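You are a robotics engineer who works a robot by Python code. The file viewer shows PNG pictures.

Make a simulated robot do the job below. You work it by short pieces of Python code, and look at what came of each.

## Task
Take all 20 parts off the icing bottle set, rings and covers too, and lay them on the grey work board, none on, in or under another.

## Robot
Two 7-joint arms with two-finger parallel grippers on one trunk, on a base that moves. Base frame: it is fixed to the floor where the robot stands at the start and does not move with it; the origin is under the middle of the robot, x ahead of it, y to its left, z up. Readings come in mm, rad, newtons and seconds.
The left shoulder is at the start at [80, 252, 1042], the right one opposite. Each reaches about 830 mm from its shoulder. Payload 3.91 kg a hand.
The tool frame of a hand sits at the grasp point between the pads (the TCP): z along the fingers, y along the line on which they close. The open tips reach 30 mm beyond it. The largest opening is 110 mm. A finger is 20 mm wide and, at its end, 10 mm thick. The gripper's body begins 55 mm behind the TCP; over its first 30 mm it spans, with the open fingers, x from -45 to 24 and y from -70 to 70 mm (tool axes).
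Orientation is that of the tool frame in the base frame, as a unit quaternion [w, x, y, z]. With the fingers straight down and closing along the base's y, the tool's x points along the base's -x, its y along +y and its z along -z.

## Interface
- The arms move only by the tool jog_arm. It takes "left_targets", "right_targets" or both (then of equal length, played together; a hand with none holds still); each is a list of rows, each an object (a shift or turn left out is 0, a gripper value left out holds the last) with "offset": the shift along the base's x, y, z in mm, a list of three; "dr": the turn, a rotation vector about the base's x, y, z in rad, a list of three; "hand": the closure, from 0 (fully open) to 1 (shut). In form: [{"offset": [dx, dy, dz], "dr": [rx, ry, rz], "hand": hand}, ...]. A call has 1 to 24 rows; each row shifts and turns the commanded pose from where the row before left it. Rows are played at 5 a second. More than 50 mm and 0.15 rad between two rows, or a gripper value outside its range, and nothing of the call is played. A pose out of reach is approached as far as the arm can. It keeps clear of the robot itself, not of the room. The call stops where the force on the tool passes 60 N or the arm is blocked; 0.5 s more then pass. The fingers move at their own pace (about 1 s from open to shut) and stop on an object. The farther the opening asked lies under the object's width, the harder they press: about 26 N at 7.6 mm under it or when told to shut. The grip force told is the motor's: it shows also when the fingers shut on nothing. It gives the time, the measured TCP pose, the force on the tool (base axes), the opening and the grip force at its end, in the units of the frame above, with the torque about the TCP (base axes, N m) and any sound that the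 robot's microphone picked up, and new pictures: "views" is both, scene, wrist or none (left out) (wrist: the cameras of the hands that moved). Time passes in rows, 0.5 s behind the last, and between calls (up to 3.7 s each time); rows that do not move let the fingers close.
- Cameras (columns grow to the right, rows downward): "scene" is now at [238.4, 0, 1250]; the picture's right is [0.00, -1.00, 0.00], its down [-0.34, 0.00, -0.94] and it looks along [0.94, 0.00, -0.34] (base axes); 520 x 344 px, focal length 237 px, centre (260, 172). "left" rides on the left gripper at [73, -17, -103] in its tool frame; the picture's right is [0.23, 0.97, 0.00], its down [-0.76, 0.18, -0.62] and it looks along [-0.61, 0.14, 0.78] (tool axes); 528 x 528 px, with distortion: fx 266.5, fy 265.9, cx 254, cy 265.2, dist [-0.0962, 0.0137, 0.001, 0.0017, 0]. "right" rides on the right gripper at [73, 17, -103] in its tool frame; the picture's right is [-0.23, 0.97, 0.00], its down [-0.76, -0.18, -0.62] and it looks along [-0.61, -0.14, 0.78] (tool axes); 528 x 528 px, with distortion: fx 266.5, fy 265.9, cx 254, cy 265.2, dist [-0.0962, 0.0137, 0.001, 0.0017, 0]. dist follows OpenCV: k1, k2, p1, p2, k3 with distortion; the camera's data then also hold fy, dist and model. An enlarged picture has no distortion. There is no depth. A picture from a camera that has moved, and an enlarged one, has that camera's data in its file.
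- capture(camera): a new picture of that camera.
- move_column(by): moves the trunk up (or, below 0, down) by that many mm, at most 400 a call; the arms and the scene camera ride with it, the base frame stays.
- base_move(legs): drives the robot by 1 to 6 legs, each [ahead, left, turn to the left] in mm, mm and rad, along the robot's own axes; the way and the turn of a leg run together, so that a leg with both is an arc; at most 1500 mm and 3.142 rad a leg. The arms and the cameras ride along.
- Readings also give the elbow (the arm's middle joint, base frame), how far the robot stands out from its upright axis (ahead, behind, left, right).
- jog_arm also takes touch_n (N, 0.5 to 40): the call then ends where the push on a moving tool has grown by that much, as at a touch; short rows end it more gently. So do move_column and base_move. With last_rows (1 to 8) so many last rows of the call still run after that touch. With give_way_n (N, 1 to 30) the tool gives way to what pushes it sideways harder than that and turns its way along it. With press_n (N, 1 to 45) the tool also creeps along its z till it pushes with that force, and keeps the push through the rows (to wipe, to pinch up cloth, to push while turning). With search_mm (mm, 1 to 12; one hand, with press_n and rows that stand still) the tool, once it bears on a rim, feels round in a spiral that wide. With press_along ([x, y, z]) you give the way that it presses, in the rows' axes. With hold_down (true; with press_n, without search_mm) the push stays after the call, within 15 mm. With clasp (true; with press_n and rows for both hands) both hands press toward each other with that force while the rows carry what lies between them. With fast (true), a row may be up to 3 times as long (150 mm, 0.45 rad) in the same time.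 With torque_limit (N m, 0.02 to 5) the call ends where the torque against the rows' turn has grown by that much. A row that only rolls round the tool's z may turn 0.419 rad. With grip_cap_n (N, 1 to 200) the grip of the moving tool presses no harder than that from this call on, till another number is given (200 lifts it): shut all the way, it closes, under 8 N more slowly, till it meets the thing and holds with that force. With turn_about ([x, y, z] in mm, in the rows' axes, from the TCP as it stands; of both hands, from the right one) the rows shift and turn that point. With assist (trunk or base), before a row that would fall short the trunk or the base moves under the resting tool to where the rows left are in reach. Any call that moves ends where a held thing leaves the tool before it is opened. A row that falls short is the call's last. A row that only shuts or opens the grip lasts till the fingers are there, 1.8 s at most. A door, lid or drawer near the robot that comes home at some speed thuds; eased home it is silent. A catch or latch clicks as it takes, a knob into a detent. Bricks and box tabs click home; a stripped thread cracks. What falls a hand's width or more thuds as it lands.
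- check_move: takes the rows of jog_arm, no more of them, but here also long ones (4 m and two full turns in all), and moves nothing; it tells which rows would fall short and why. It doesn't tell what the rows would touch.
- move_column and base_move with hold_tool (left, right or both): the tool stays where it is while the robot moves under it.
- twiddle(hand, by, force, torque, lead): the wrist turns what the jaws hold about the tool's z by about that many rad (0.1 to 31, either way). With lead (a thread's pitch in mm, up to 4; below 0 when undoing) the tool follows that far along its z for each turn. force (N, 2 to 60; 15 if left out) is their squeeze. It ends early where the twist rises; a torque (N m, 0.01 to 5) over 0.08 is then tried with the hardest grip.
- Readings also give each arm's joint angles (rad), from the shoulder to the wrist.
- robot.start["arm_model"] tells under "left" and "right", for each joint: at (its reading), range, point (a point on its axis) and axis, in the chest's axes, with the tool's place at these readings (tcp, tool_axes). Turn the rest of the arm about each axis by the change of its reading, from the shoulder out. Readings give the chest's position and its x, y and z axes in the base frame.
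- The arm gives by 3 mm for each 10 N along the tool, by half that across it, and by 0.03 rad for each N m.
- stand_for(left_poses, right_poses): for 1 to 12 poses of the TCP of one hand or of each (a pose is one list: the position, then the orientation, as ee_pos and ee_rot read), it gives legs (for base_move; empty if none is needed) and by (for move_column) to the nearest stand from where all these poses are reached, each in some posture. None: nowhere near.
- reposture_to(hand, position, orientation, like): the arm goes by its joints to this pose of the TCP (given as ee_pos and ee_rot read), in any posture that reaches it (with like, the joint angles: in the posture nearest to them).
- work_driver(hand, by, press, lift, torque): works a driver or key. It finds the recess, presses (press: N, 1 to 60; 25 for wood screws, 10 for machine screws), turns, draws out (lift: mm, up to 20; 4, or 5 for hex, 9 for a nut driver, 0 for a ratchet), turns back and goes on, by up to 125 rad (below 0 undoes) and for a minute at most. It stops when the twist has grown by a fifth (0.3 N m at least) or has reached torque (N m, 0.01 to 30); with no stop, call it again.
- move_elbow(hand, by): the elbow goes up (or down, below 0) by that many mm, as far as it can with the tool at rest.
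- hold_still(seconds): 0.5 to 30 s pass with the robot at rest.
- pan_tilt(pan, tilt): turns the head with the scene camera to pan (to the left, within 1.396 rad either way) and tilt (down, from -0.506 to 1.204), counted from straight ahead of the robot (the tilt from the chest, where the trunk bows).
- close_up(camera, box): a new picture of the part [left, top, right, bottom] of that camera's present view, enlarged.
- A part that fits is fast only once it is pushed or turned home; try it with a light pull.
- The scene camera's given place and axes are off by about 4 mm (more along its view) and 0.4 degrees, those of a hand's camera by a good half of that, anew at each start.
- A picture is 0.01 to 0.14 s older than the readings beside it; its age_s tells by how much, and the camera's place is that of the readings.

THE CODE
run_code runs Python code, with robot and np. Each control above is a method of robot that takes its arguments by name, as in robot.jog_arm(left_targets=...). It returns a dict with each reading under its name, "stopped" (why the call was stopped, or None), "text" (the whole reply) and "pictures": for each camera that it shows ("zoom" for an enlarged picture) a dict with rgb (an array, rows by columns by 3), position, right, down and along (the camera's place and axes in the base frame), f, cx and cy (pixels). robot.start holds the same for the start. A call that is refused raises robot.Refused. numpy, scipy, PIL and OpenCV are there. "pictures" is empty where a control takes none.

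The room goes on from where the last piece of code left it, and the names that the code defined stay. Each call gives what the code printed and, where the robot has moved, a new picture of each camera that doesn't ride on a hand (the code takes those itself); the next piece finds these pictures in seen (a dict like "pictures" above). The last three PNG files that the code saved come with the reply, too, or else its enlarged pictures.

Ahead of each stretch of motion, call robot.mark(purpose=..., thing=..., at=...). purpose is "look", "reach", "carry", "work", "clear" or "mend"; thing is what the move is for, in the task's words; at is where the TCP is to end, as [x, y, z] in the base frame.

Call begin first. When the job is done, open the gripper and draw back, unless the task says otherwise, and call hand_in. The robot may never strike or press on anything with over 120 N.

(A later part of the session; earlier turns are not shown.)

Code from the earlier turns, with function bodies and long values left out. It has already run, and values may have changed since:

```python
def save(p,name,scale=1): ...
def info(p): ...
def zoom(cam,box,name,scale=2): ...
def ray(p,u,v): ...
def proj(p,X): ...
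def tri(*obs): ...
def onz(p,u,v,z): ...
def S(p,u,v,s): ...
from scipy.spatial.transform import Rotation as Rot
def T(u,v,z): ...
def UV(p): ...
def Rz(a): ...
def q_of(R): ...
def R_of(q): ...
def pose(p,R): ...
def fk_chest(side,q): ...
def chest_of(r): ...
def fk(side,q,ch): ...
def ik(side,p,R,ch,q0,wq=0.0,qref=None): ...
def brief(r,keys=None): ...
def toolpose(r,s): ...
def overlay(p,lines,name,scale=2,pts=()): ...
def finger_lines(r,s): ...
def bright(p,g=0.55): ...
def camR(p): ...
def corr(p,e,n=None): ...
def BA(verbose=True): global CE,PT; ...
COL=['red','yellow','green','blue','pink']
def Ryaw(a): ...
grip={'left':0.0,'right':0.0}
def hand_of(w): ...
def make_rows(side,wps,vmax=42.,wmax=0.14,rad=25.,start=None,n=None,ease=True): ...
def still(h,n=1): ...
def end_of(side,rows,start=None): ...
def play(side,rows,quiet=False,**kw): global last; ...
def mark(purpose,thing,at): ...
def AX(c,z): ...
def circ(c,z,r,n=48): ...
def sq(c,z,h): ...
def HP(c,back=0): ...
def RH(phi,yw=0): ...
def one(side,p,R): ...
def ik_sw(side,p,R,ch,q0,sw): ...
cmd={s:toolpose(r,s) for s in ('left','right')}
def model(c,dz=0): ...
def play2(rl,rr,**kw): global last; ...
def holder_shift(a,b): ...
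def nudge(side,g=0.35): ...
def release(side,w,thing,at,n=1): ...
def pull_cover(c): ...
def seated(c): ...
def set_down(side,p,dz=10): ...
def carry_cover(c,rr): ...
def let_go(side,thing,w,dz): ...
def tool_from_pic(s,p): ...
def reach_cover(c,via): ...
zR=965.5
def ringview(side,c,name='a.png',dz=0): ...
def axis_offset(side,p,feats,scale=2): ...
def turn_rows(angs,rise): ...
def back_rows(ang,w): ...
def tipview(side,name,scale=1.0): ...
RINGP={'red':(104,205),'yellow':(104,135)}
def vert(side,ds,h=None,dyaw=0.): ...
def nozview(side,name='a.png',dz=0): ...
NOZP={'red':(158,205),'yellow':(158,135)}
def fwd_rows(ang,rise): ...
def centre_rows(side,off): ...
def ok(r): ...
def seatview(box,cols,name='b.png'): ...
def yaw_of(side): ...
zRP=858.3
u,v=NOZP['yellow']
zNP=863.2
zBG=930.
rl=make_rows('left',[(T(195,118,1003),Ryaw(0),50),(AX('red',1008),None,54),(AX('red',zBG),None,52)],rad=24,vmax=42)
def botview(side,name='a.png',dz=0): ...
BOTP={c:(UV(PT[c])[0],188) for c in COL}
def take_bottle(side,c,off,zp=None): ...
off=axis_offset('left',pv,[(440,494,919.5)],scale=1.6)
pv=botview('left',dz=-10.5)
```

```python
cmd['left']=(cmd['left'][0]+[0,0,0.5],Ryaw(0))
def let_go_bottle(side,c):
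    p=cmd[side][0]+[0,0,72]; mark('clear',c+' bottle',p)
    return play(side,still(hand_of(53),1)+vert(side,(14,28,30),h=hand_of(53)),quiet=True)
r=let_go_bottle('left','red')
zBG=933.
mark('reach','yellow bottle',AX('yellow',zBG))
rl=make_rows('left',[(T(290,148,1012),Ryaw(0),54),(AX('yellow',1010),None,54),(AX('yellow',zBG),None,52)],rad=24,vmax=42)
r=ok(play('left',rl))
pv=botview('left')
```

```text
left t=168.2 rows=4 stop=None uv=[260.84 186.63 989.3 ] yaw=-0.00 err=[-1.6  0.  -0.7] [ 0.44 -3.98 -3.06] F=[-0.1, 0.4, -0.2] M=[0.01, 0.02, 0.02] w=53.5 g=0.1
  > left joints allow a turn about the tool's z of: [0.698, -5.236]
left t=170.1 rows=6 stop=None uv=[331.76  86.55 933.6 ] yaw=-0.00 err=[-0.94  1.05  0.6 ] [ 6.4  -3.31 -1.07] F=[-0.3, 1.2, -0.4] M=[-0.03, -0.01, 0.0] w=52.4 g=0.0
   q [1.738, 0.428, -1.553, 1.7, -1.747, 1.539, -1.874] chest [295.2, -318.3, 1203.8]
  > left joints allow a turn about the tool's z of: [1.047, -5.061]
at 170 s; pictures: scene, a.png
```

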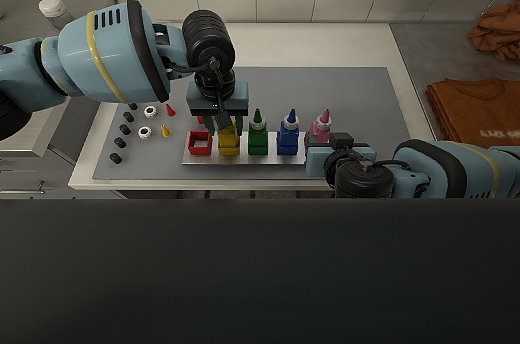

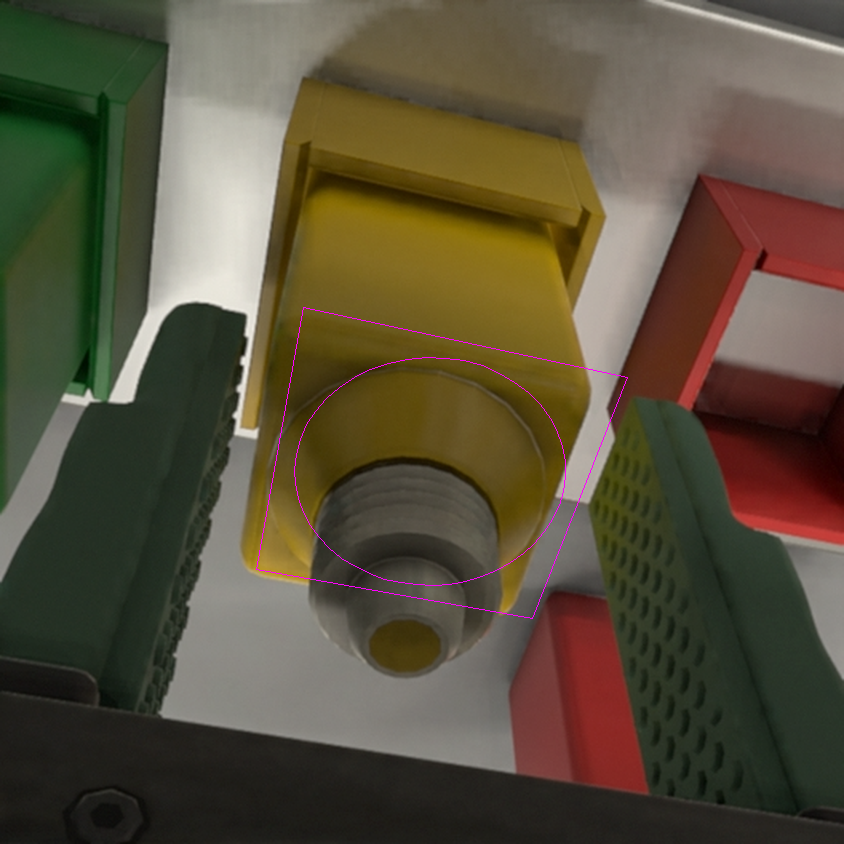

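```python
off=axis_offset('left',pv,[(408,485,919.5)],scale=1.6)
def take_bottle(side,c,off):
    u,v=BOTP[c]; zp=zBG-11.
    mark('carry',c+' bottle',T(u,v,zp))
    rows=[dict(offset=[float(off[0]),float(off[1]),0.],dr=[0.,0.,0.],hand=hand_of(49)),dict(offset=[0.,0.,0.01],dr=[0.,0.,0.],hand=hand_of(47))]+still(1.0)+vert(side,(5,13,17,12),h=1.0)
    cmd[side]=(cmd[side][0]-off*0.7,cmd[side][1]); grip[side]=1.0
    st=end_of(side,rows)
    rows+=make_rows(side,[(T(u,v,zBG+49),None,None),(T(u,v,zp+8),None,None)],rad=25,vmax=38,start=st)+vert(side,(-5.5,-2.5),h=1.0)
    return ok(play(side,rows))
r=take_bottle('left','yellow',off)
pv=botview('left',dz=-11)
```

```text
tool xy [-1.35 -2.61] world [ 1.89 -2.26 -0.02]
left t=173.6 rows=14 stop=None uv=[336.17 188.63 923.5 ] yaw=-0.00 err=[ 1.32 -2.96  1.5 ] [ 6.18 -1.32 -1.07] F=[-0.5, 0.0, -2.1] M=[-0.01, -0.01, 0.0] w=39.5 g=26.5
   q [1.745, 0.244, -1.538, 1.182, -1.73, 1.501, -2.208] chest [295.3, -318.2, 1203.7]
  > left joints allow a turn about the tool's z of: [0.698, -5.236]
at 174 s; pictures: scene, a.png
```

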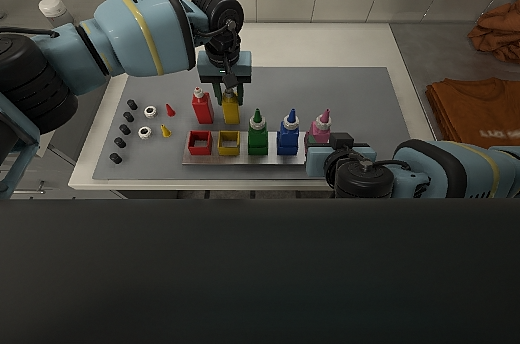

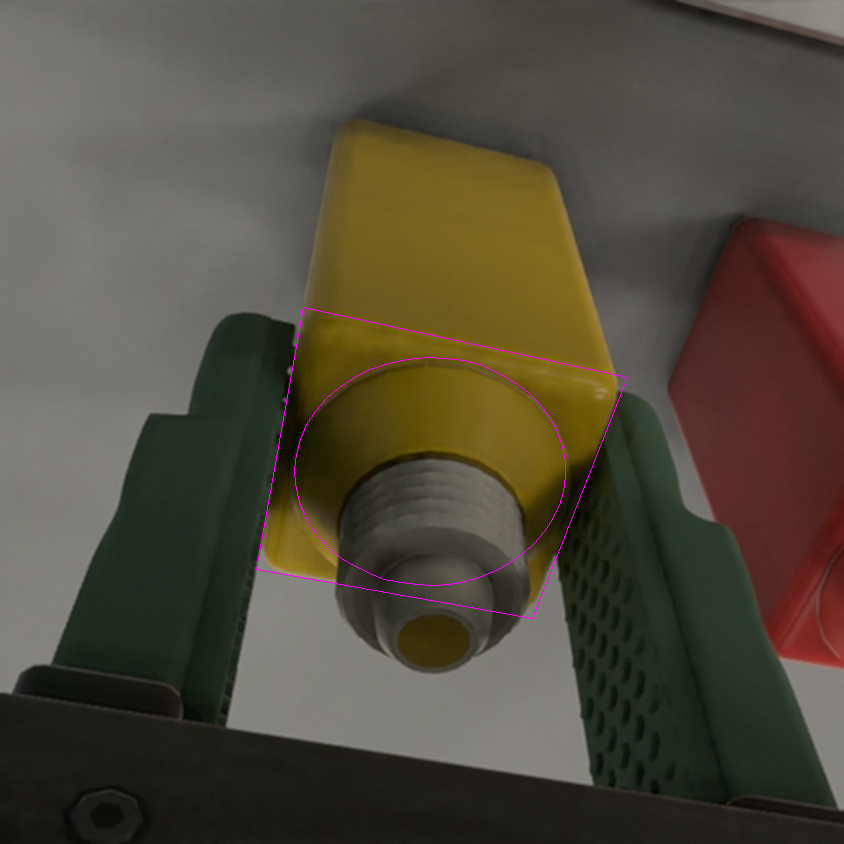

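```python
r=play('left',vert('left',[-1.8]),quiet=True)
r=let_go_bottle('left','yellow')
mark('reach','green ring',AX('green',zR))
rl=make_rows('left',[(T(290,165,1040),None,60),(T(120,70,1100),None,80)],rad=40,vmax=42)
yS=-1.25
rr=make_rows('right',[(T(542,30,1012),RH(np.radians(56)),50),(T(455,70,1048),RH(np.radians(86),-0.5),50),(AX('green',1042),Ryaw(-1.0),48),(AX('green',zR),Ryaw(yS),45)],rad=24,vmax=42)
print(len(rl),len(rr),robot.check_move(right_targets=rr)['text'],robot.check_move(left_targets=rl)['text'])
print(robot.check_move(right_targets=rr+[dict(offset=[0,0,0.],dr=[0,0,4.9/4]) for _ in range(4)])['text'])
p,R=cmd['right']
for w in rr:
    p=p+w['offset']; R=Rot.from_rotvec(w['dr'])*R
    tips=np.array([UV(p+R.apply([a,b,30])) for a in (-10,10) for b in (-36,36)])
    print(UV(p).round(),'tips v max',tips[:,1].max().round(),'z min',tips[:,2].min().round())
```

```text
left t=174.1 rows=1 stop=None uv=[335.69 188.33 920.7 ] yaw=-0.00 err=[ 0.92 -2.56  0.5 ] [ 6.18 -1.32 -1.07] F=[0.0, 1.1, -0.8] M=[0.02, 0.0, -0.03] w=39.5 g=26.1
  > left joints allow a turn about the tool's z of: [0.698, -5.236]
left t=175.6 rows=4 stop=None uv=[335.01 189.4  991.8 ] yaw=-0.00 err=[ 1.82 -1.66 -0.4 ] [ 6.18 -1.32 -1.07] F=[-0.1, 0.0, 0.8] M=[0.0, 0.02, -0.04] w=53.5 g=0.1
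  > left joints allow a turn about the tool's z of: [0.698, -5.236]
8 15 right hand would fall short: row 13, 14, 15 (row 13: the arm would meet the other arm; short by 10.0 mm and 0.052 rad; the last pose is in reach with the trunk moved by -50.0 mm; with assist the robot looks for a place from which the rows are in reach) every row is in reach
right hand would fall short: row 13, 14, 15, 16, 17, 18, 19 (row 13: the arm would meet the other arm; short by 10.0 mm and 0.052 rad; the last pose is in reach with the trunk moved by 50.0 mm; with assist the robot looks for a place from which the rows are in reach)
[547.  29. 955.] tips v max 59.0 z min 928.0
[545.  30. 982.] tips v max 57.0 z min 953.0
[ 539.   32. 1005.] tips v max 58.0 z min 975.0
[ 526.   37. 1018.] tips v max 64.0 z min 987.0
[ 511.   44. 1025.] tips v max 72.0 z min 993.0
[ 495.   52. 1031.] tips v max 79.0 z min 999.0
[ 479.   59. 1038.] tips v max 86.0 z min 1005.0
[ 464.   66. 1043.] tips v max 93.0 z min 1010.0
[ 449.   72. 1046.] tips v max 100.0 z min 1011.0
[ 435.   77. 1046.] tips v max 106.0 z min 1010.0
[ 422.   81. 1044.] tips v max 111.0 z min 1006.0
[ 411.   85. 1037.] tips v max 115.0 z min 998.0
[ 405.   87. 1014.] tips v max 116.0 z min 974.0
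[405.  87. 979.] tips v max 115.0 z min 938.0
[405.  87. 966.] tips v max 124.0 z min 936.0
at 176 s; pictures: scene
```

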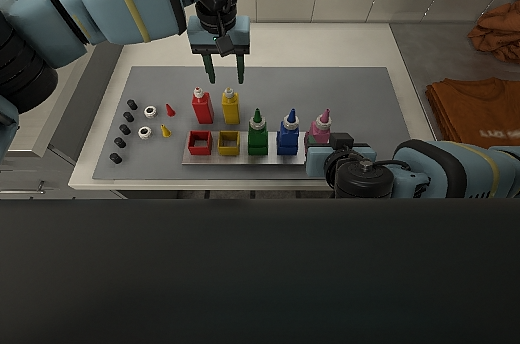

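```python
from scipy.spatial.transform import Slerp
def make_rows(side,wps,vmax=42.,wmax=0.14,rad=25.,start=None,n=None,ease=True):
    p0,R0=start if start is not None else cmd[side]
    P=[np.array(p0,float)];Rs=[R0];H=[grip[side]]
    for w in wps:
        P.append(np.array(w[0],float)); Rs.append(w[1] if len(w)>1 and w[1] is not None else Rs[-1]); H.append(hand_of(w[2]) if len(w)>2 and w[2] is not None else H[-1])
    sl=Slerp(np.arange(len(Rs)),Rot.concatenate(Rs))
    Q=np.array([np.r_[p,k,h] for k,(p,h) in enumerate(zip(P,H))])
    dense=[Q[0]]
    for i in range(1,len(Q)-1):
        la=np.linalg.norm(Q[i,:3]-Q[i-1,:3]); lb=np.linalg.norm(Q[i+1,:3]-Q[i,:3])
        A=Q[i]+(Q[i-1]-Q[i])*min(rad/max(la,1e-6),0.5); B=Q[i]+(Q[i+1]-Q[i])*min(rad/max(lb,1e-6),0.5)
        for t in np.linspace(0,1,9): dense.append((1-t)**2*A+2*t*(1-t)*Q[i]+t*t*B)
    dense.append(Q[-1]); D=np.array(dense); K=len(Rs)-1
    RD=sl(np.clip(D[:,3],0,K)); da=(RD[1:]*RD[:-1].inv()).magnitude()
    dl=np.maximum(np.linalg.norm(np.diff(D[:,:3],axis=0),axis=1)/vmax,da/wmax)+1e-6
    s=np.r_[0,np.cumsum(dl)]
    if n is None: n=max(1,int(np.ceil(s[-1]+(1.2 if ease else 0)-1e-3)))
    wt=np.ones(n)
    if ease and n>=3: wt[0]=0.55; wt[-1]=0.35; wt[-2]=0.9 if n>3 else 1
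    ss=np.r_[0,np.cumsum(wt)]/wt.sum()*s[-1]
    X=np.stack([np.interp(ss,s,D[:,k]) for k in range(5)],1); Rk=sl(np.clip(X[:,3],0,K))
    return [dict(offset=[float(v) for v in X[k+1,:3]-X[k,:3]],dr=[float(v) for v in (Rk[k+1]*Rk[k].inv()).as_rotvec()],hand=float(np.clip(X[k+1,4],0,1))) for k in range(n)]
rl=make_rows('left',[(T(290,165,1040),None,60),(T(120,70,1100),None,80)],rad=40,vmax=42)
rr=make_rows('right',[(T(542,30,1012),RH(np.radians(56)),50),(T(455,70,1048),RH(np.radians(86),-0.5),50),(AX('green',1042),Ryaw(-1.0),48),(AX('green',zR),Ryaw(yS),45)],rad=24,vmax=42)
rl2=rl+still(rl[-1]['hand'],len(rr)-len(rl))
print(robot.check_move(left_targets=rl2,right_targets=rr)['text'])
print(robot.check_move(left_targets=rl2+still(rl[-1]['hand'],4),right_targets=rr+[dict(offset=[0,0,0.],dr=[0,0,4.9/4]) for _ in range(4)])['text'])
p,R=cmd['right']
for w in rr:
    p=p+w['offset']; R=Rot.from_rotvec(w['dr'])*R
    tips=np.array([UV(p+R.apply([a,b,30])) for a in (-10,10) for b in (-36,36)])
    print(UV(p).round(),'tips v max',tips[:,1].max().round(),'z min',tips[:,2].min().round(), round(float(np.linalg.norm(w['dr'])),3))
```

```text
every row is in reach
every row is in reach
[547.  29. 956.] tips v max 59.0 z min 929.0 0.073
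[545.  30. 983.] tips v max 57.0 z min 954.0 0.132
[ 538.   32. 1008.] tips v max 58.0 z min 977.0 0.132
[ 527.   37. 1018.] tips v max 63.0 z min 986.0 0.131
[ 511.   44. 1025.] tips v max 71.0 z min 992.0 0.132
[ 495.   51. 1031.] tips v max 79.0 z min 999.0 0.132
[ 479.   59. 1038.] tips v max 87.0 z min 1006.0 0.132
[ 465.   65. 1043.] tips v max 93.0 z min 1012.0 0.132
[ 450.   71. 1046.] tips v max 101.0 z min 1015.0 0.127
[ 436.   77. 1046.] tips v max 108.0 z min 1015.0 0.132
[ 423.   81. 1044.] tips v max 115.0 z min 1013.0 0.132
[ 412.   84. 1038.] tips v max 120.0 z min 1008.0 0.132
[ 405.   87. 1015.] tips v max 123.0 z min 985.0 0.132
[405.  87. 979.] tips v max 124.0 z min 949.0 0.116
[405.  87. 966.] tips v max 124.0 z min 936.0 0.045
at 176 s; pictures: scene
```

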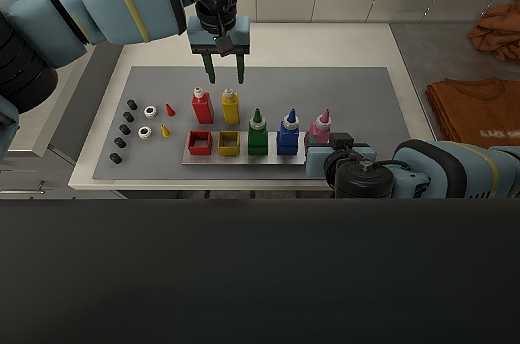

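```python
r=ok(play2(rl,rr)); print(UV(r['right_elbow']))
def ringview(side,c,name='a.png',dz=0):
    box=[175,125,335,285] if side=='left' else [175,115,335,275]
    p=robot.close_up(camera=side,box=box)['pictures']['zoom']
    tp,tR=tool_from_pic(side,p); zt=cmd[side][0][2]
    M=[np.array([tp+tR.apply([r_*np.cos(a),r_*np.sin(a),zt-z]) for a in np.linspace(0,2*np.pi,49)]) for z,r_ in ((948.6+dz,10),(948.6+dz,15),(980+dz,3.3))]
    overlay(bright(corr(p,CE[side]),.85),M,name,2)
    q=corr(p,CE[side]); print('axis px',[((proj(q,tp+tR.apply([0,0,zt-z]))[0]+.5)*2-.5).round() for z in (948.6+dz,980+dz)])
    return p
pv=ringview('right','green')
```

```text
t=179.1 rows=15 stop=None
 left uv=[ 121.53   70.51 1099.  ] err=[ 0.83 -1.37 -1.  ] [ 1.99  0.22 -1.07] F=[-0.2, 0.7, -0.2] M=[0.05, 0.0, 0.02] w=80.4 g=0.1 q=[1.988, 0.969, -1.372, 1.881, -1.454, 1.803, -2.22]
 right uv=[407.4   86.32 964.6 ] err=[-0.02 -2.6  -0.9 ] [-0.98 -1.74  0.13] F=[-0.8, -0.8, -0.2] M=[0.04, -0.04, -0.01] w=45.7 g=0.0 q=[1.74, 0.195, -1.464, 1.543, 1.391, -1.635, 2.588]
[ 699.74  -14.31 1139.7 ]
axis px [array([505., 779.]), array([ 503., 1032.])]
at 179 s; pictures: scene, a.png
```

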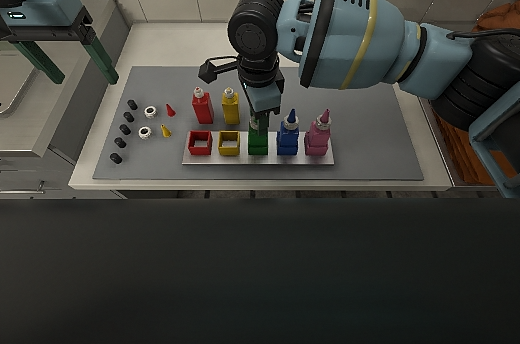

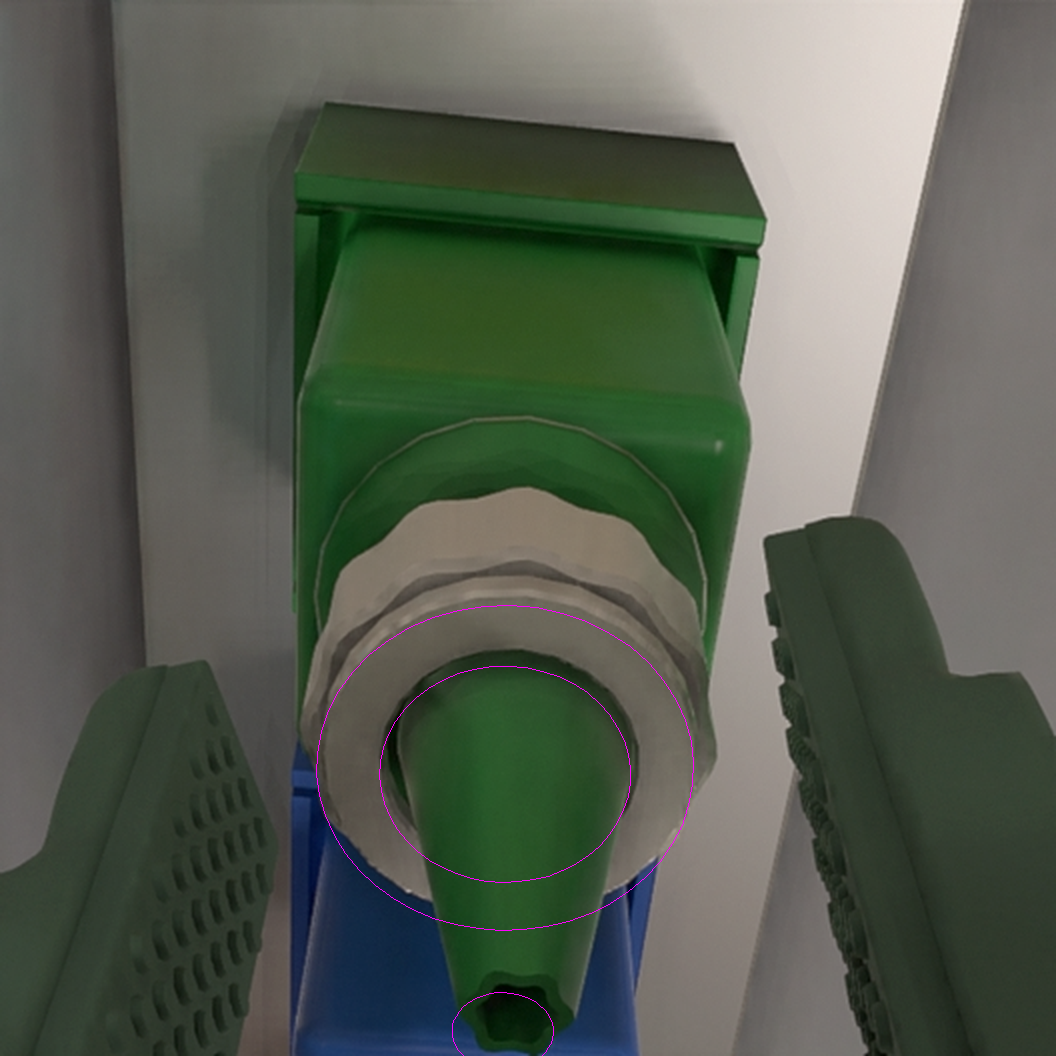

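```python
def unscrew(side,c,off,A=4.86):
    mark('work',c+' ring',AX(c,zR+12.5))
    ok(play(side,centre_rows(side,off)+still(1.0)+fwd_rows(A,0.39),torque_limit=0.9,quiet=True))
    for k in range(3):
        ok(play(side,still(hand_of(41))+back_rows(A,41),quiet=True))
        rows=still(1.0)+fwd_rows(A,0.39)
        if k==2: rows+=vert(side,(2,3),h=1.0)
        r=ok(play(side,rows,torque_limit=0.9,quiet=k<2))
    return r
off=axis_offset('right',pv,[(511,765,948.6),(516,1013,980)])
r=unscrew('right','green',off)
pv=ringview('right','green',dz=cmd['right'][0][2]-zR)
sN=seatview([240,95,340,161],COL[2:])
```

```text
tool xy [1.18 0.74] world [ 0.02  1.4  -0.  ]
  tool xy [1.37 1.21] world [ 0.33  1.79 -0.  ]
right t=182.9 rows=16 stop=None uv=[403.88  87.95 968.  ] yaw=-2.67 err=[0.78 1.2  0.59] [-11.44   2.27   4.22] F=[-1.3, -0.2, -1.8] M=[-0.15, 0.01, 0.02] w=31.3 g=26.0
  > right joints allow a turn about the tool's z of: [5.236, -0.698]
right t=186.4 rows=14 stop=None uv=[404.22  89.   967.5 ] yaw=-1.25 err=[1.88 1.1  0.09] [-3.71 -2.5  -0.86] F=[-0.2, -0.4, -0.2] M=[0.01, 0.0, 0.0] w=41.5 g=0.0
  > right joints allow a turn about the tool's z of: [0.349, -5.585]
right t=189.9 rows=14 stop=None uv=[405.49  89.63 971.4 ] yaw=-2.67 err=[ 2.78 -0.    2.1 ] [-7.    1.73  7.98] F=[-0.3, 0.3, -1.8] M=[-0.05, 0.1, -0.02] w=31.2 g=26.0
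  > right joints allow a turn about the tool's z of: [5.236, -0.698]
right t=193.5 rows=14 stop=None uv=[405.43  88.93 970.8 ] yaw=-1.25 err=[ 2.08 -0.1   1.5 ] [-0.23 -4.47  1.87] F=[-0.5, 0.1, 0.3] M=[-0.01, -0.02, -0.01] w=41.4 g=0.0
  > right joints allow a turn about the tool's z of: [0.349, -5.585]
right t=197.0 rows=14 stop=None uv=[405.74  88.04 972.7 ] yaw=-2.67 err=[ 1.28 -0.6   1.5 ] [-1.88 -0.68  6.1 ] F=[0.2, -1.1, -0.9] M=[-0.13, 0.0, -0.01] w=32.0 g=26.0
  > right joints allow a turn about the tool's z of: [5.236, -0.698]
right t=200.5 rows=14 stop=None uv=[405.06  88.19 971.1 ] yaw=-1.25 err=[ 1.28  0.1  -0.1 ] [ 0.98  1.74 -2.6 ] F=[-1.1, 0.4, 0.2] M=[0.01, 0.04, -0.01] w=40.8 g=0.0
  > right joints allow a turn about the tool's z of: [0.349, -5.585]
right t=204.3 rows=16 stop=None uv=[404.77  88.26 981.6 ] yaw=-2.67 err=[1.28 0.4  3.51] [-4.97 -3.91  7.98] F=[-0.4, 0.5, 0.4] M=[-0.01, 0.0, 0.03] w=31.8 g=25.5
   q [1.88, 0.19, -1.593, 1.538, 1.525, -1.545, -2.262] chest [293.4, -320.1, 1204.0]
  > right joints allow a turn about the tool's z of: [5.236, -0.698]
axis px [array([505., 779.]), array([ 503., 1032.])]
at 204 s; pictures: scene, a.png, b.png
```

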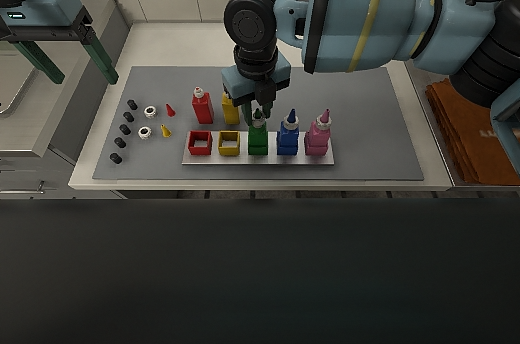

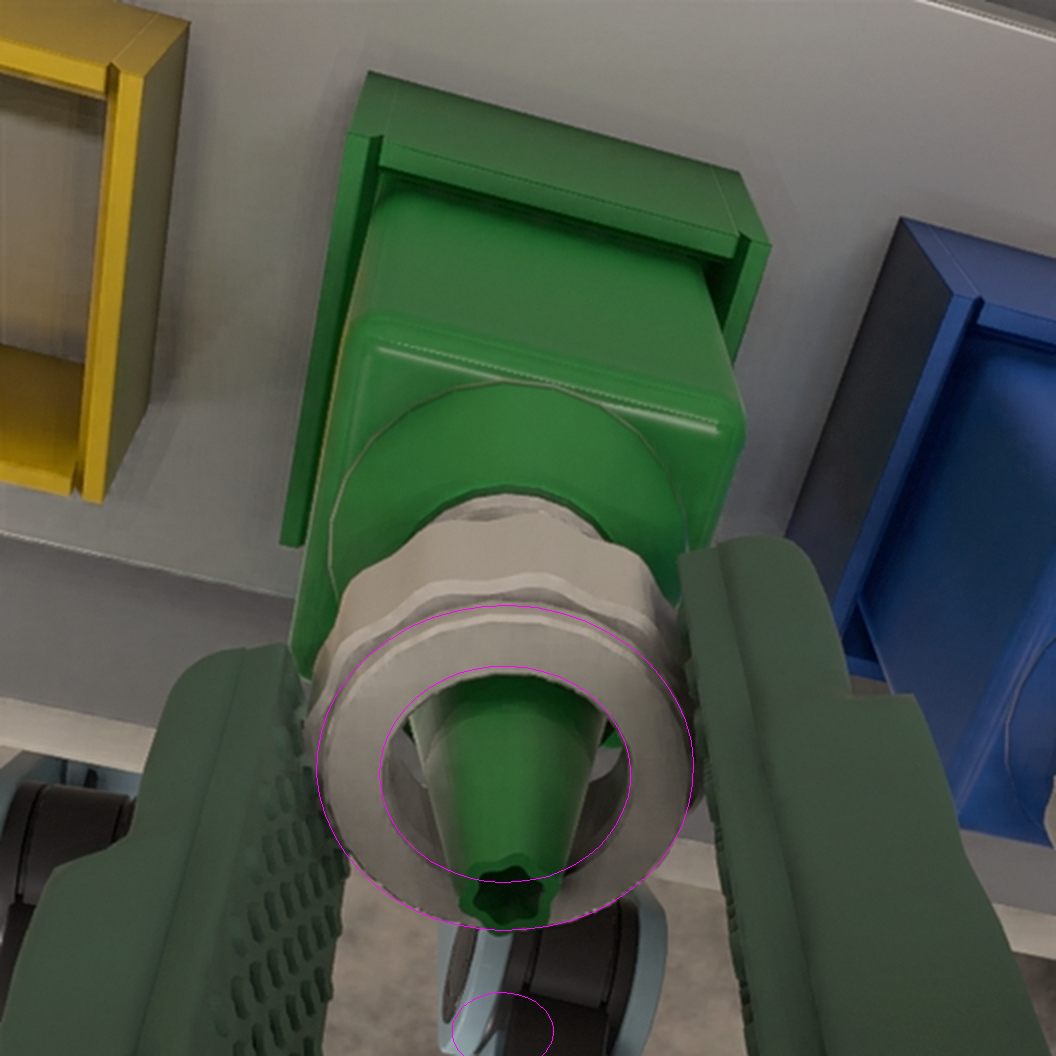

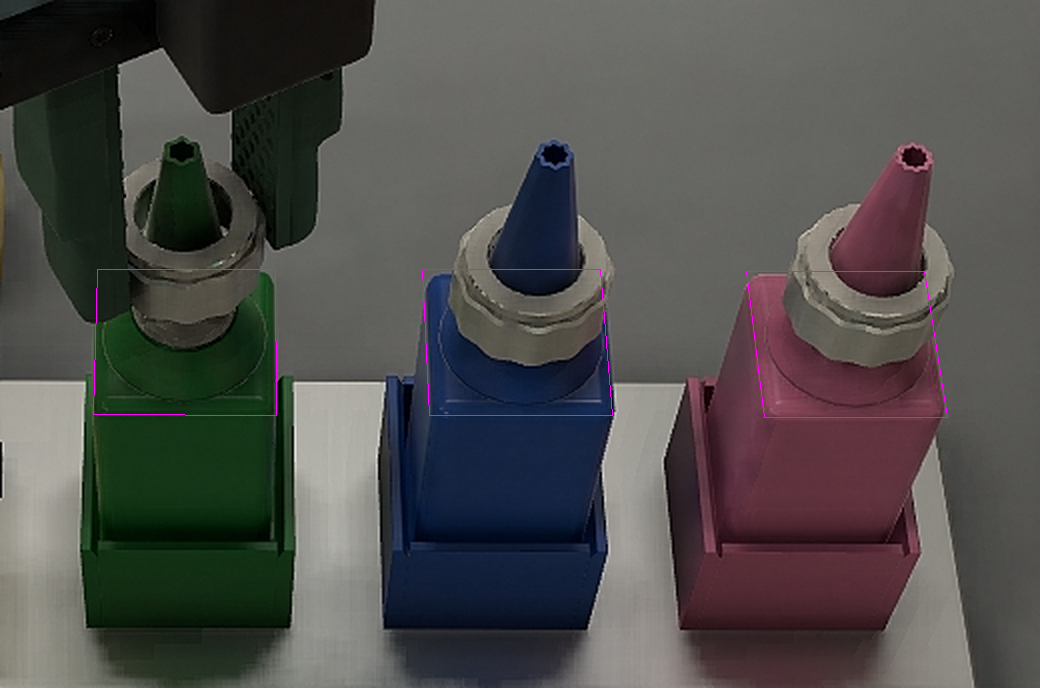

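```python
q=corr(seen['scene'],CE['scene']); print('board right corners',UV(onz(q,422.5,179.5,828)),UV(onz(q,387,67.5,828)))
RINGP.update(green=(718,205),blue=(718,135),pink=(718,65)); NOZP.update(green=(660,205),blue=(660,135),pink=(660,65))
nudge('right',0.5)
u,v=RINGP['green']
mark('carry','green ring',T(u,v,zRP))
lift=vert('right',(8,16,16,8),dyaw=-0.1)
rr=lift+make_rows('right',[(T(610,150,1024),Ryaw(2.5),None),(T(u,v,915),Ryaw(1.85),None),(T(u,v,866),Ryaw(1.7),None)],rad=30,vmax=42,start=end_of('right',lift))
print(len(rr),robot.check_move(right_targets=rr)['text'])
r=ok(play('right',rr))
r=play('right',vert('right',[-1.5]*7),touch_n=2.5)
zoom('right',[165,120,345,300],'a.png',1.2);
```

```text
board right corners [807.81   0.23 828.  ] [815.7 395.3 828. ]
17 every row is in reach
right t=208.2 rows=17 stop=None uv=[720.52 206.7  866.8 ] yaw=1.69 err=[ 2.22 -2.08  0.8 ] [-0.49  2.79 -5.29] F=[-0.3, -0.3, -0.8] M=[0.01, -0.01, 0.01] w=31.8 g=26.2
   q [1.681, 0.66, -1.588, 1.168, 1.459, -1.346, -1.166] chest [293.3, -320.2, 1203.9]
  > right joints allow a turn about the tool's z of: [4.189, -1.745]
right t=209.8 rows=7 stop=stopped in row 6 (right hand): the force on the tool changed by as much as was asked; the commanded pose now lies on the row's line, as far along as the tool got uv=[717.83 206.6  861.  ] yaw=1.69 err=[1.52 0.52 5.5 ] [ 2.29  3.28 -5.29] F=[-0.4, -0.2, -0.2] M=[0.0, -0.03, 0.02] w=31.8 g=26.3
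   q [1.672, 0.653, -1.588, 1.157, 1.456, -1.339, -1.169] chest [293.4, -320.1, 1203.9]
  > right joints allow a turn about the tool's z of: [4.189, -1.745]
  > stopped in row 6 (right hand): the force on the tool changed by as much as was asked; the commanded pose now lies on the row's line, as far along as the tool got
at 210 s; pictures: scene, a.png
```

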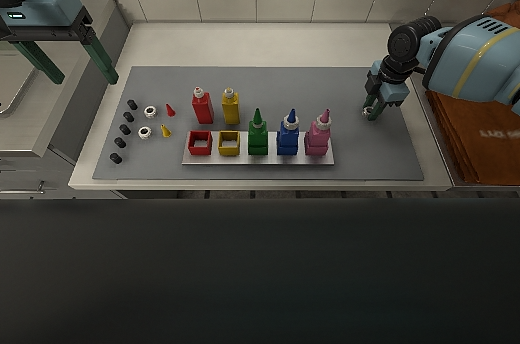

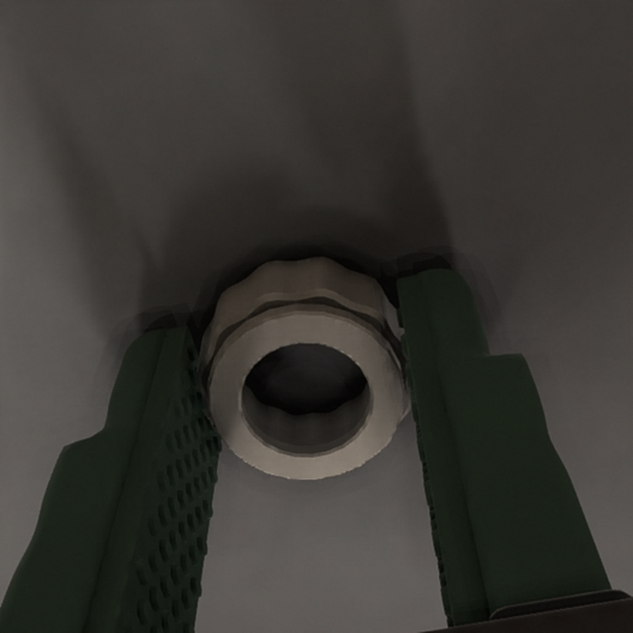

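```python
cmd['right']=(cmd['right'][0]-[0,0,0.7],Ryaw(1.7)); zRP=860.0
r=let_go('right','green ring',44,42)
def nozview(side,name='a.png',dz=0):
    p=robot.close_up(camera=side,box=[175,115,335,275])['pictures']['zoom']
    tp,tR=tool_from_pic(side,p); zt=cmd[side][0][2]
    M=[np.array([tp+tR.apply([r_*np.cos(a),r_*np.sin(a),zt-z]) for a in np.linspace(0,2*np.pi,49)]) for z,r_ in ((945+dz,11),(980+dz,3.3))]
    overlay(bright(corr(p,CE[side]),.85),M,name,2)
    q=corr(p,CE[side]); print('axis px',[((proj(q,tp+tR.apply([0,0,zt-z]))[0]+.5)*2-.5).round() for z in (945+dz,980+dz)])
    return p
def reach_nozzle(c,via,y1,y2):
    mark('reach',c+' nozzle',AX(c,978.5))
    rr=make_rows('right',[(via,Ryaw(y1),36),(AX(c,1040),Ryaw(y2+0.15),34),(AX(c,978.5),Ryaw(y2),32)],rad=22,vmax=45)
    ok(play('right',rr)); return nozview('right')
pv=reach_nozzle('green',T(612,150,1034),1.1,0.3)
```

```text
right t=211.3 rows=3 stop=None uv=[718.68 204.97 904.1 ] yaw=1.69 err=[-1.4 -1.2  1.8] [ 1.15  1.64 -5.29] F=[-0.5, 0.0, 0.2] M=[0.05, -0.02, 0.0] w=43.5 g=0.2
  > right joints allow a turn about the tool's z of: [4.189, -1.745]
right t=214.1 rows=12 stop=None uv=[404.33  84.56 979.6 ] yaw=0.30 err=[-2.42 -0.    1.1 ] [-1.93 -0.52 -1.97] F=[-0.2, 0.2, 0.0] M=[0.01, 0.0, 0.03] w=33.0 g=0.1
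   q [1.855, 0.195, -1.56, 1.552, 1.504, -1.569, 1.065] chest [293.4, -320.1, 1203.5]
  > right joints allow a turn about the tool's z of: [1.92, -4.014]
axis px [array([506., 680.]), array([504., 915.])]
at 214 s; pictures: scene, a.png
```

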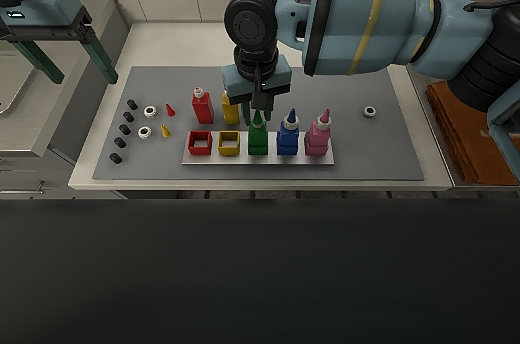

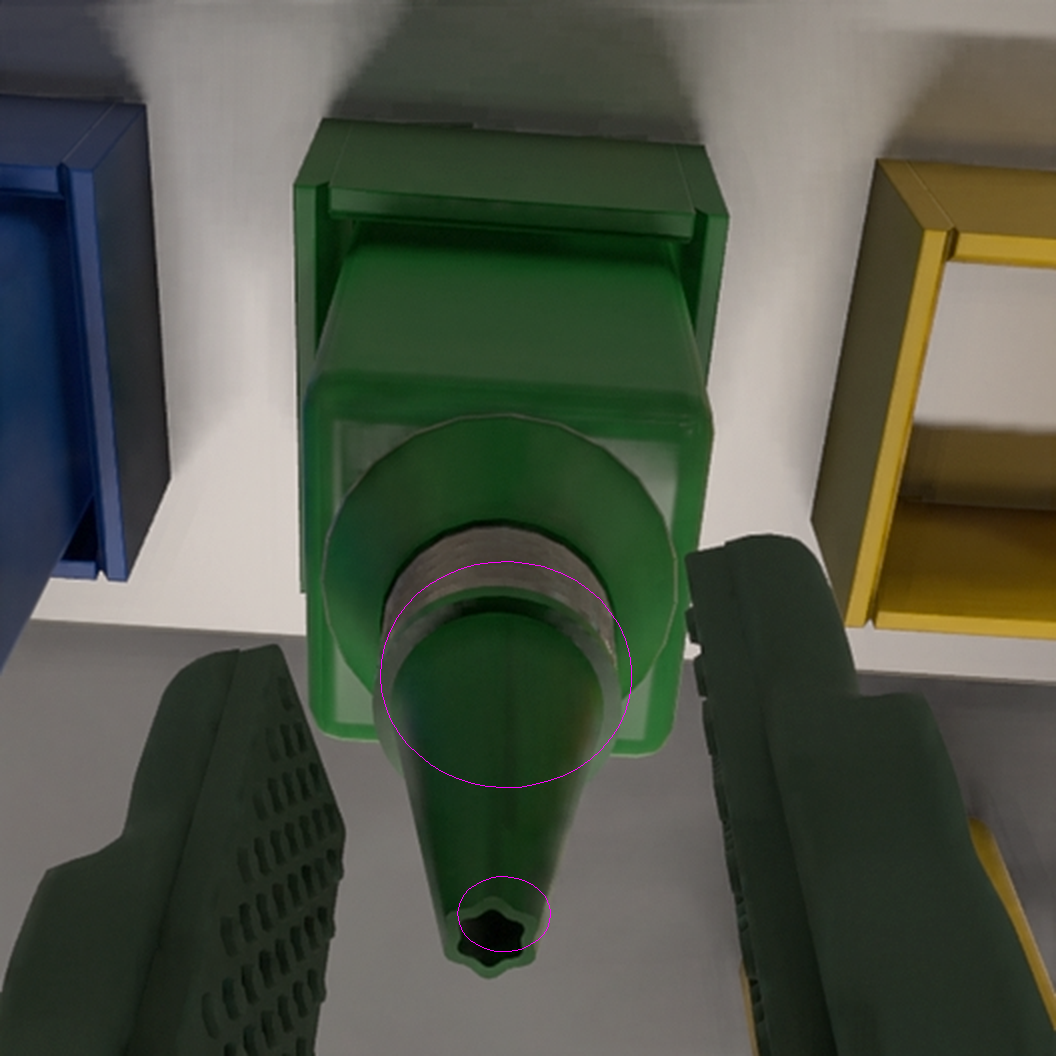

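```python
def take_nozzle(c,off):
    mark('work',c+' nozzle',AX(c,1008))
    rows=[dict(offset=[float(off[0]),float(off[1]),0.],dr=[0.,0.,0.],hand=hand_of(28)),dict(offset=[0.,0.,0.01],dr=[0.,0.,0.],hand=hand_of(27))]+still(1.0)+vert('right',(3,6,9,12),h=1.0)
    cmd['right']=(cmd['right'][0]-off*0.8,cmd['right'][1])
    ok(play('right',rows)); return nozview('right',dz=cmd['right'][0][2]-978.5)
off=axis_offset('right',pv,[(497,708,945),(491,938,980)])
pv=take_nozzle('green',off)
```

```text
tool xy [-2.51 -1.46] world [ 2.91 -0.02  0.01]
  tool xy [-1.78 -1.39] world [ 2.24 -0.33  0.01]
right t=216.2 rows=7 stop=None uv=[ 406.15   88.46 1011.2 ] yaw=0.30 err=[ 1.27 -0.87  2.69] [-1.93 -0.52 -1.97] F=[0.5, 0.5, 0.8] M=[0.0, 0.0, 0.0] w=16.3 g=25.9
   q [1.894, 0.194, -1.522, 1.539, 1.541, -1.616, 1.056] chest [293.5, -320.1, 1203.5]
  > right joints allow a turn about the tool's z of: [1.92, -4.014]
axis px [array([506., 680.]), array([504., 915.])]
at 216 s; pictures: scene, a.png
```

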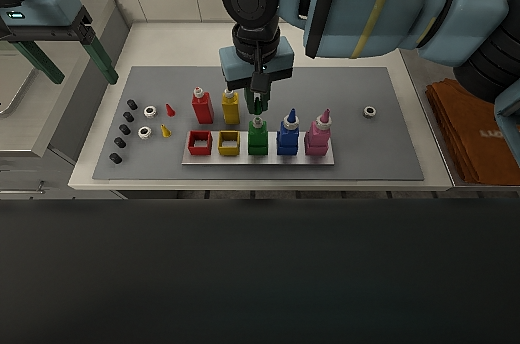

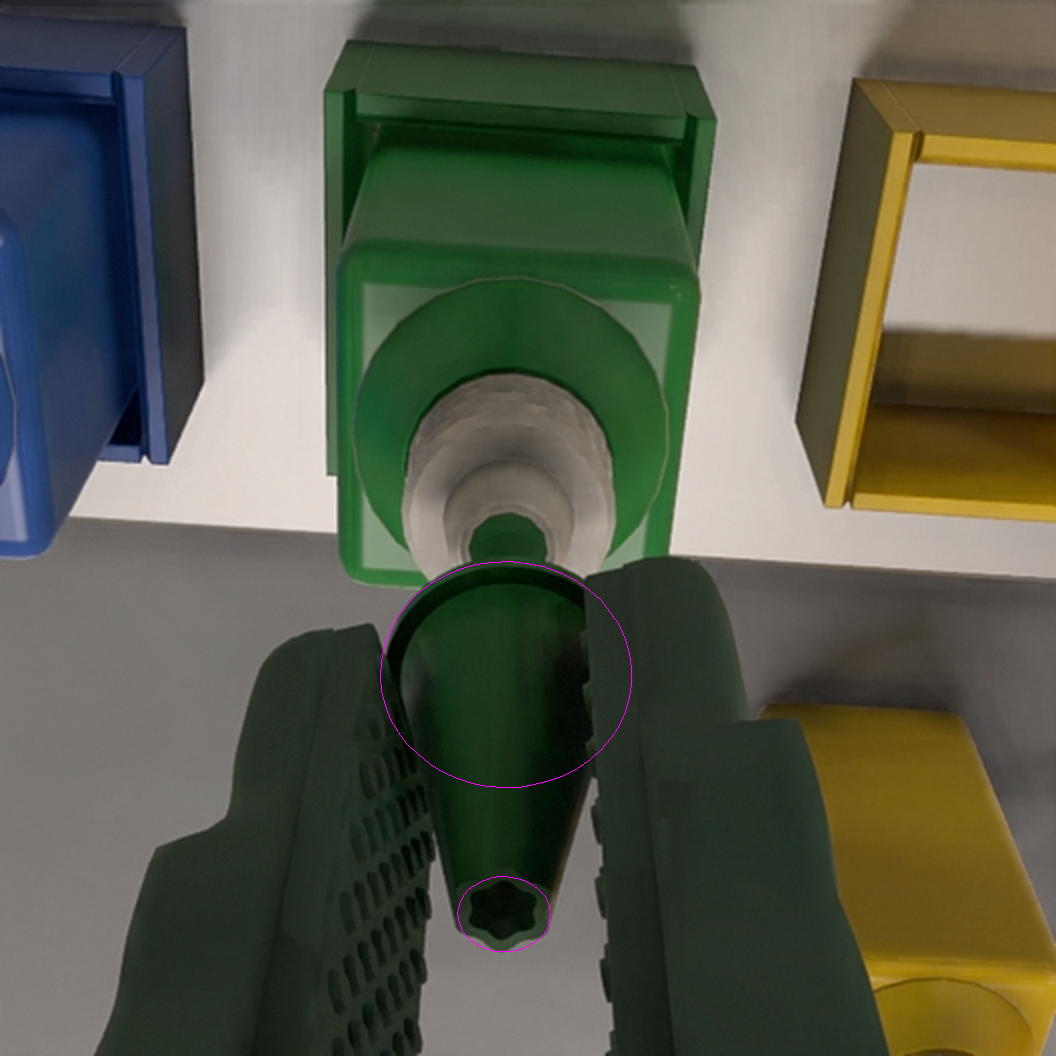

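```python
def carry_nozzle(c,vias,yw):
    u,v=NOZP[c]; zp=862.8
    mark('carry',c+' nozzle',T(u,v,zp))
    rr=make_rows('right',vias+[(T(u,v,925),Ryaw(yw+0.08),None),(T(u,v,zp+10),Ryaw(yw),None)],rad=30,vmax=44)+set_down('right',None)
    r=ok(play('right',rr)); zoom('right',[165,120,345,300],'b.png',1.0); return r
r=carry_nozzle('green',[(T(435,135,1026),Ryaw(0.2),None),(T(605,180,1005),Ryaw(-0.1),None)],-0.3)
```

```text
right t=219.1 rows=12 stop=None uv=[661.54 205.8  864.9 ] yaw=-0.30 err=[ 1.12 -1.32  2.1 ] [0.   0.   0.46] F=[-0.8, -0.3, 2.1] M=[-0.03, 0.03, -0.03] w=16.3 g=25.7
   q [1.67, 0.562, -1.58, 1.178, 1.428, -1.36, 0.937] chest [292.9, -320.3, 1204.5]
  > right joints allow a turn about the tool's z of: [2.094, -3.84]
at 219 s; pictures: scene, b.png
```

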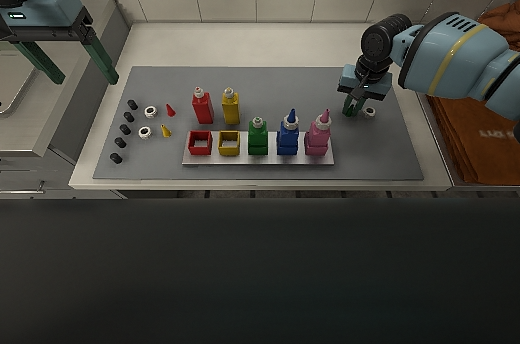

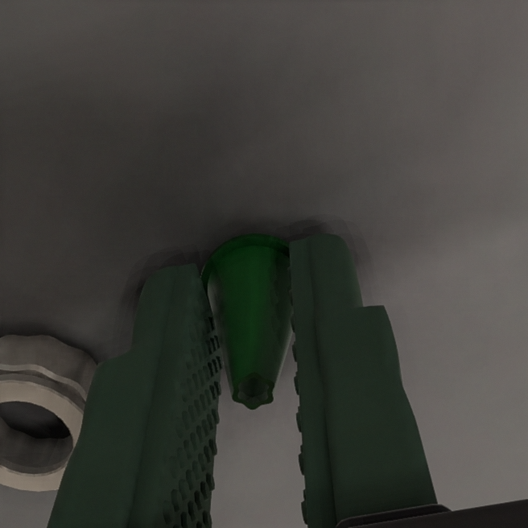

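```python
def reach_ring(c,via,y1,yS):
    mark('reach',c+' ring',AX(c,zR))
    rr=make_rows('right',[(via,Ryaw(y1),46),(AX(c,1042),Ryaw(yS+0.2),48),(AX(c,zR),Ryaw(yS),45)],rad=22,vmax=45)
    ok(play('right',rr)); return ringview('right',c)
r=let_go('right','green nozzle',32,52)
pv=reach_ring('blue',T(600,165,1032),-0.7,-1.3)
```

```text
right t=220.4 rows=3 stop=None uv=[662.58 205.87 915.6 ] yaw=-0.30 err=[ 1.42 -2.32  0.8 ] [-0.08 -2.    0.46] F=[-0.2, -0.4, -0.1] M=[-0.01, 0.02, -0.03] w=32.3 g=0.1
  > right joints allow a turn about the tool's z of: [2.094, -3.84]
right t=223.0 rows=10 stop=None uv=[476.95  88.61 967.1 ] yaw=-1.30 err=[1.64 0.4  1.6 ] [-0.69  2.75 -2.  ] F=[1.0, 0.8, 1.2] M=[-0.01, 0.0, 0.01] w=44.4 g=0.1
   q [1.812, 0.394, -1.546, 1.682, 1.47, -1.566, 2.595] chest [293.3, -320.1, 1204.2]
  > right joints allow a turn about the tool's z of: [0.349, -5.585]
axis px [array([505., 779.]), array([ 503., 1032.])]
at 223 s; pictures: scene, a.png
```

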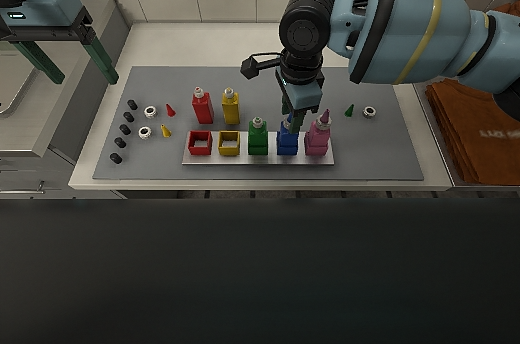

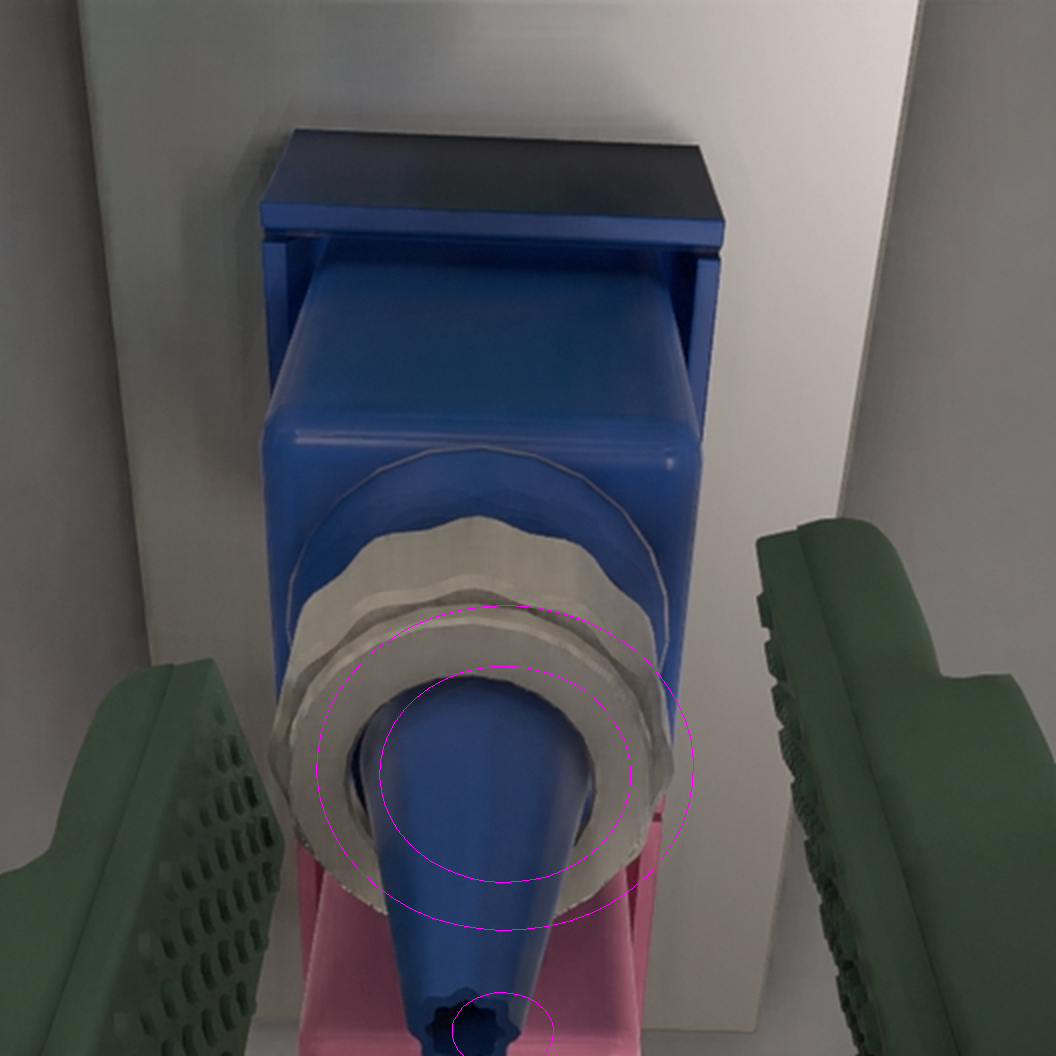

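```python
cmd['right']=(cmd['right'][0]+[0,0,0.6],cmd['right'][1])
off=axis_offset('right',pv,[(472,787,948.6),(464,1030,980)])
r=unscrew('right','blue',off*0.9)
pv=ringview('right','blue',dz=cmd['right'][0][2]-zR)
sN=seatview([240,95,340,161],COL[2:])
```

```text
tool xy [-0.43 -2.87] world [-2.33 -1.73  0.01]
  tool xy [ 0.27 -2.56] world [-2.38 -0.97  0.01]
right t=227.1 rows=16 stop=None uv=[478.4   86.85 969.9 ] yaw=-2.72 err=[ 0.24 -1.4   1.89] [ 2.53 -1.27  2.96] F=[3.1, 0.5, 3.3] M=[0.02, -0.17, 0.03] w=31.0 g=25.3
  > right joints allow a turn about the tool's z of: [5.236, -0.698]
right t=230.7 rows=14 stop=None uv=[478.17  84.95 969.2 ] yaw=-1.30 err=[-1.66 -1.6   1.19] [-2.74 -0.69 -3.71] F=[0.0, -0.1, 0.1] M=[0.0, 0.04, 0.0] w=41.3 g=0.1
  > right joints allow a turn about the tool's z of: [0.349, -5.585]
right t=234.2 rows=14 stop=None uv=[476.86  85.97 971.3 ] yaw=-2.72 err=[-0.96 -0.1   1.4 ] [0.64 4.43 1.06] F=[1.1, 0.5, 0.4] M=[0.0, -0.08, -0.01] w=32.0 g=26.2
  > right joints allow a turn about the tool's z of: [5.236, -0.698]
right t=237.6 rows=14 stop=None uv=[476.71  86.21 970.8 ] yaw=-1.31 err=[-0.76  0.1   0.9 ] [-3.43  2.05 -8.17] F=[-0.2, 0.4, 0.1] M=[0.01, -0.01, -0.01] w=40.7 g=0.0
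  > right joints allow a turn about the tool's z of: [0.349, -5.585]
right t=241.1 rows=14 stop=None uv=[477.67  85.89 973.3 ] yaw=-2.72 err=[-0.86 -0.9   1.5 ] [-1.9  -0.63  2.96] F=[0.9, 0.0, -1.1] M=[-0.04, -0.13, -0.01] w=31.9 g=26.5
  > right joints allow a turn about the tool's z of: [5.236, -0.698]
right t=244.5 rows=14 stop=None uv=[477.67  85.47 973.8 ] yaw=-1.31 err=[-1.26 -1.    2.  ] [-6.17  1.36 -5.42] F=[-0.2, 0.4, -0.1] M=[0.03, 0.0, 0.02] w=40.7 g=0.1
  > right joints allow a turn about the tool's z of: [0.349, -5.585]
right t=248.4 rows=16 stop=None uv=[478.19  87.3  981.1 ] yaw=-2.72 err=[ 0.64 -1.1   2.41] [-0.63  1.9  -0.84] F=[-0.3, 0.2, -0.2] M=[0.03, 0.01, -0.01] w=31.3 g=26.2
   q [1.904, 0.403, -1.625, 1.705, 1.55, -1.515, -2.251] chest [293.3, -320.1, 1204.1]
  > right joints allow a turn about the tool's z of: [5.236, -0.698]
axis px [array([505., 779.]), array([ 503., 1032.])]
at 248 s; pictures: scene, a.png, b.png
```

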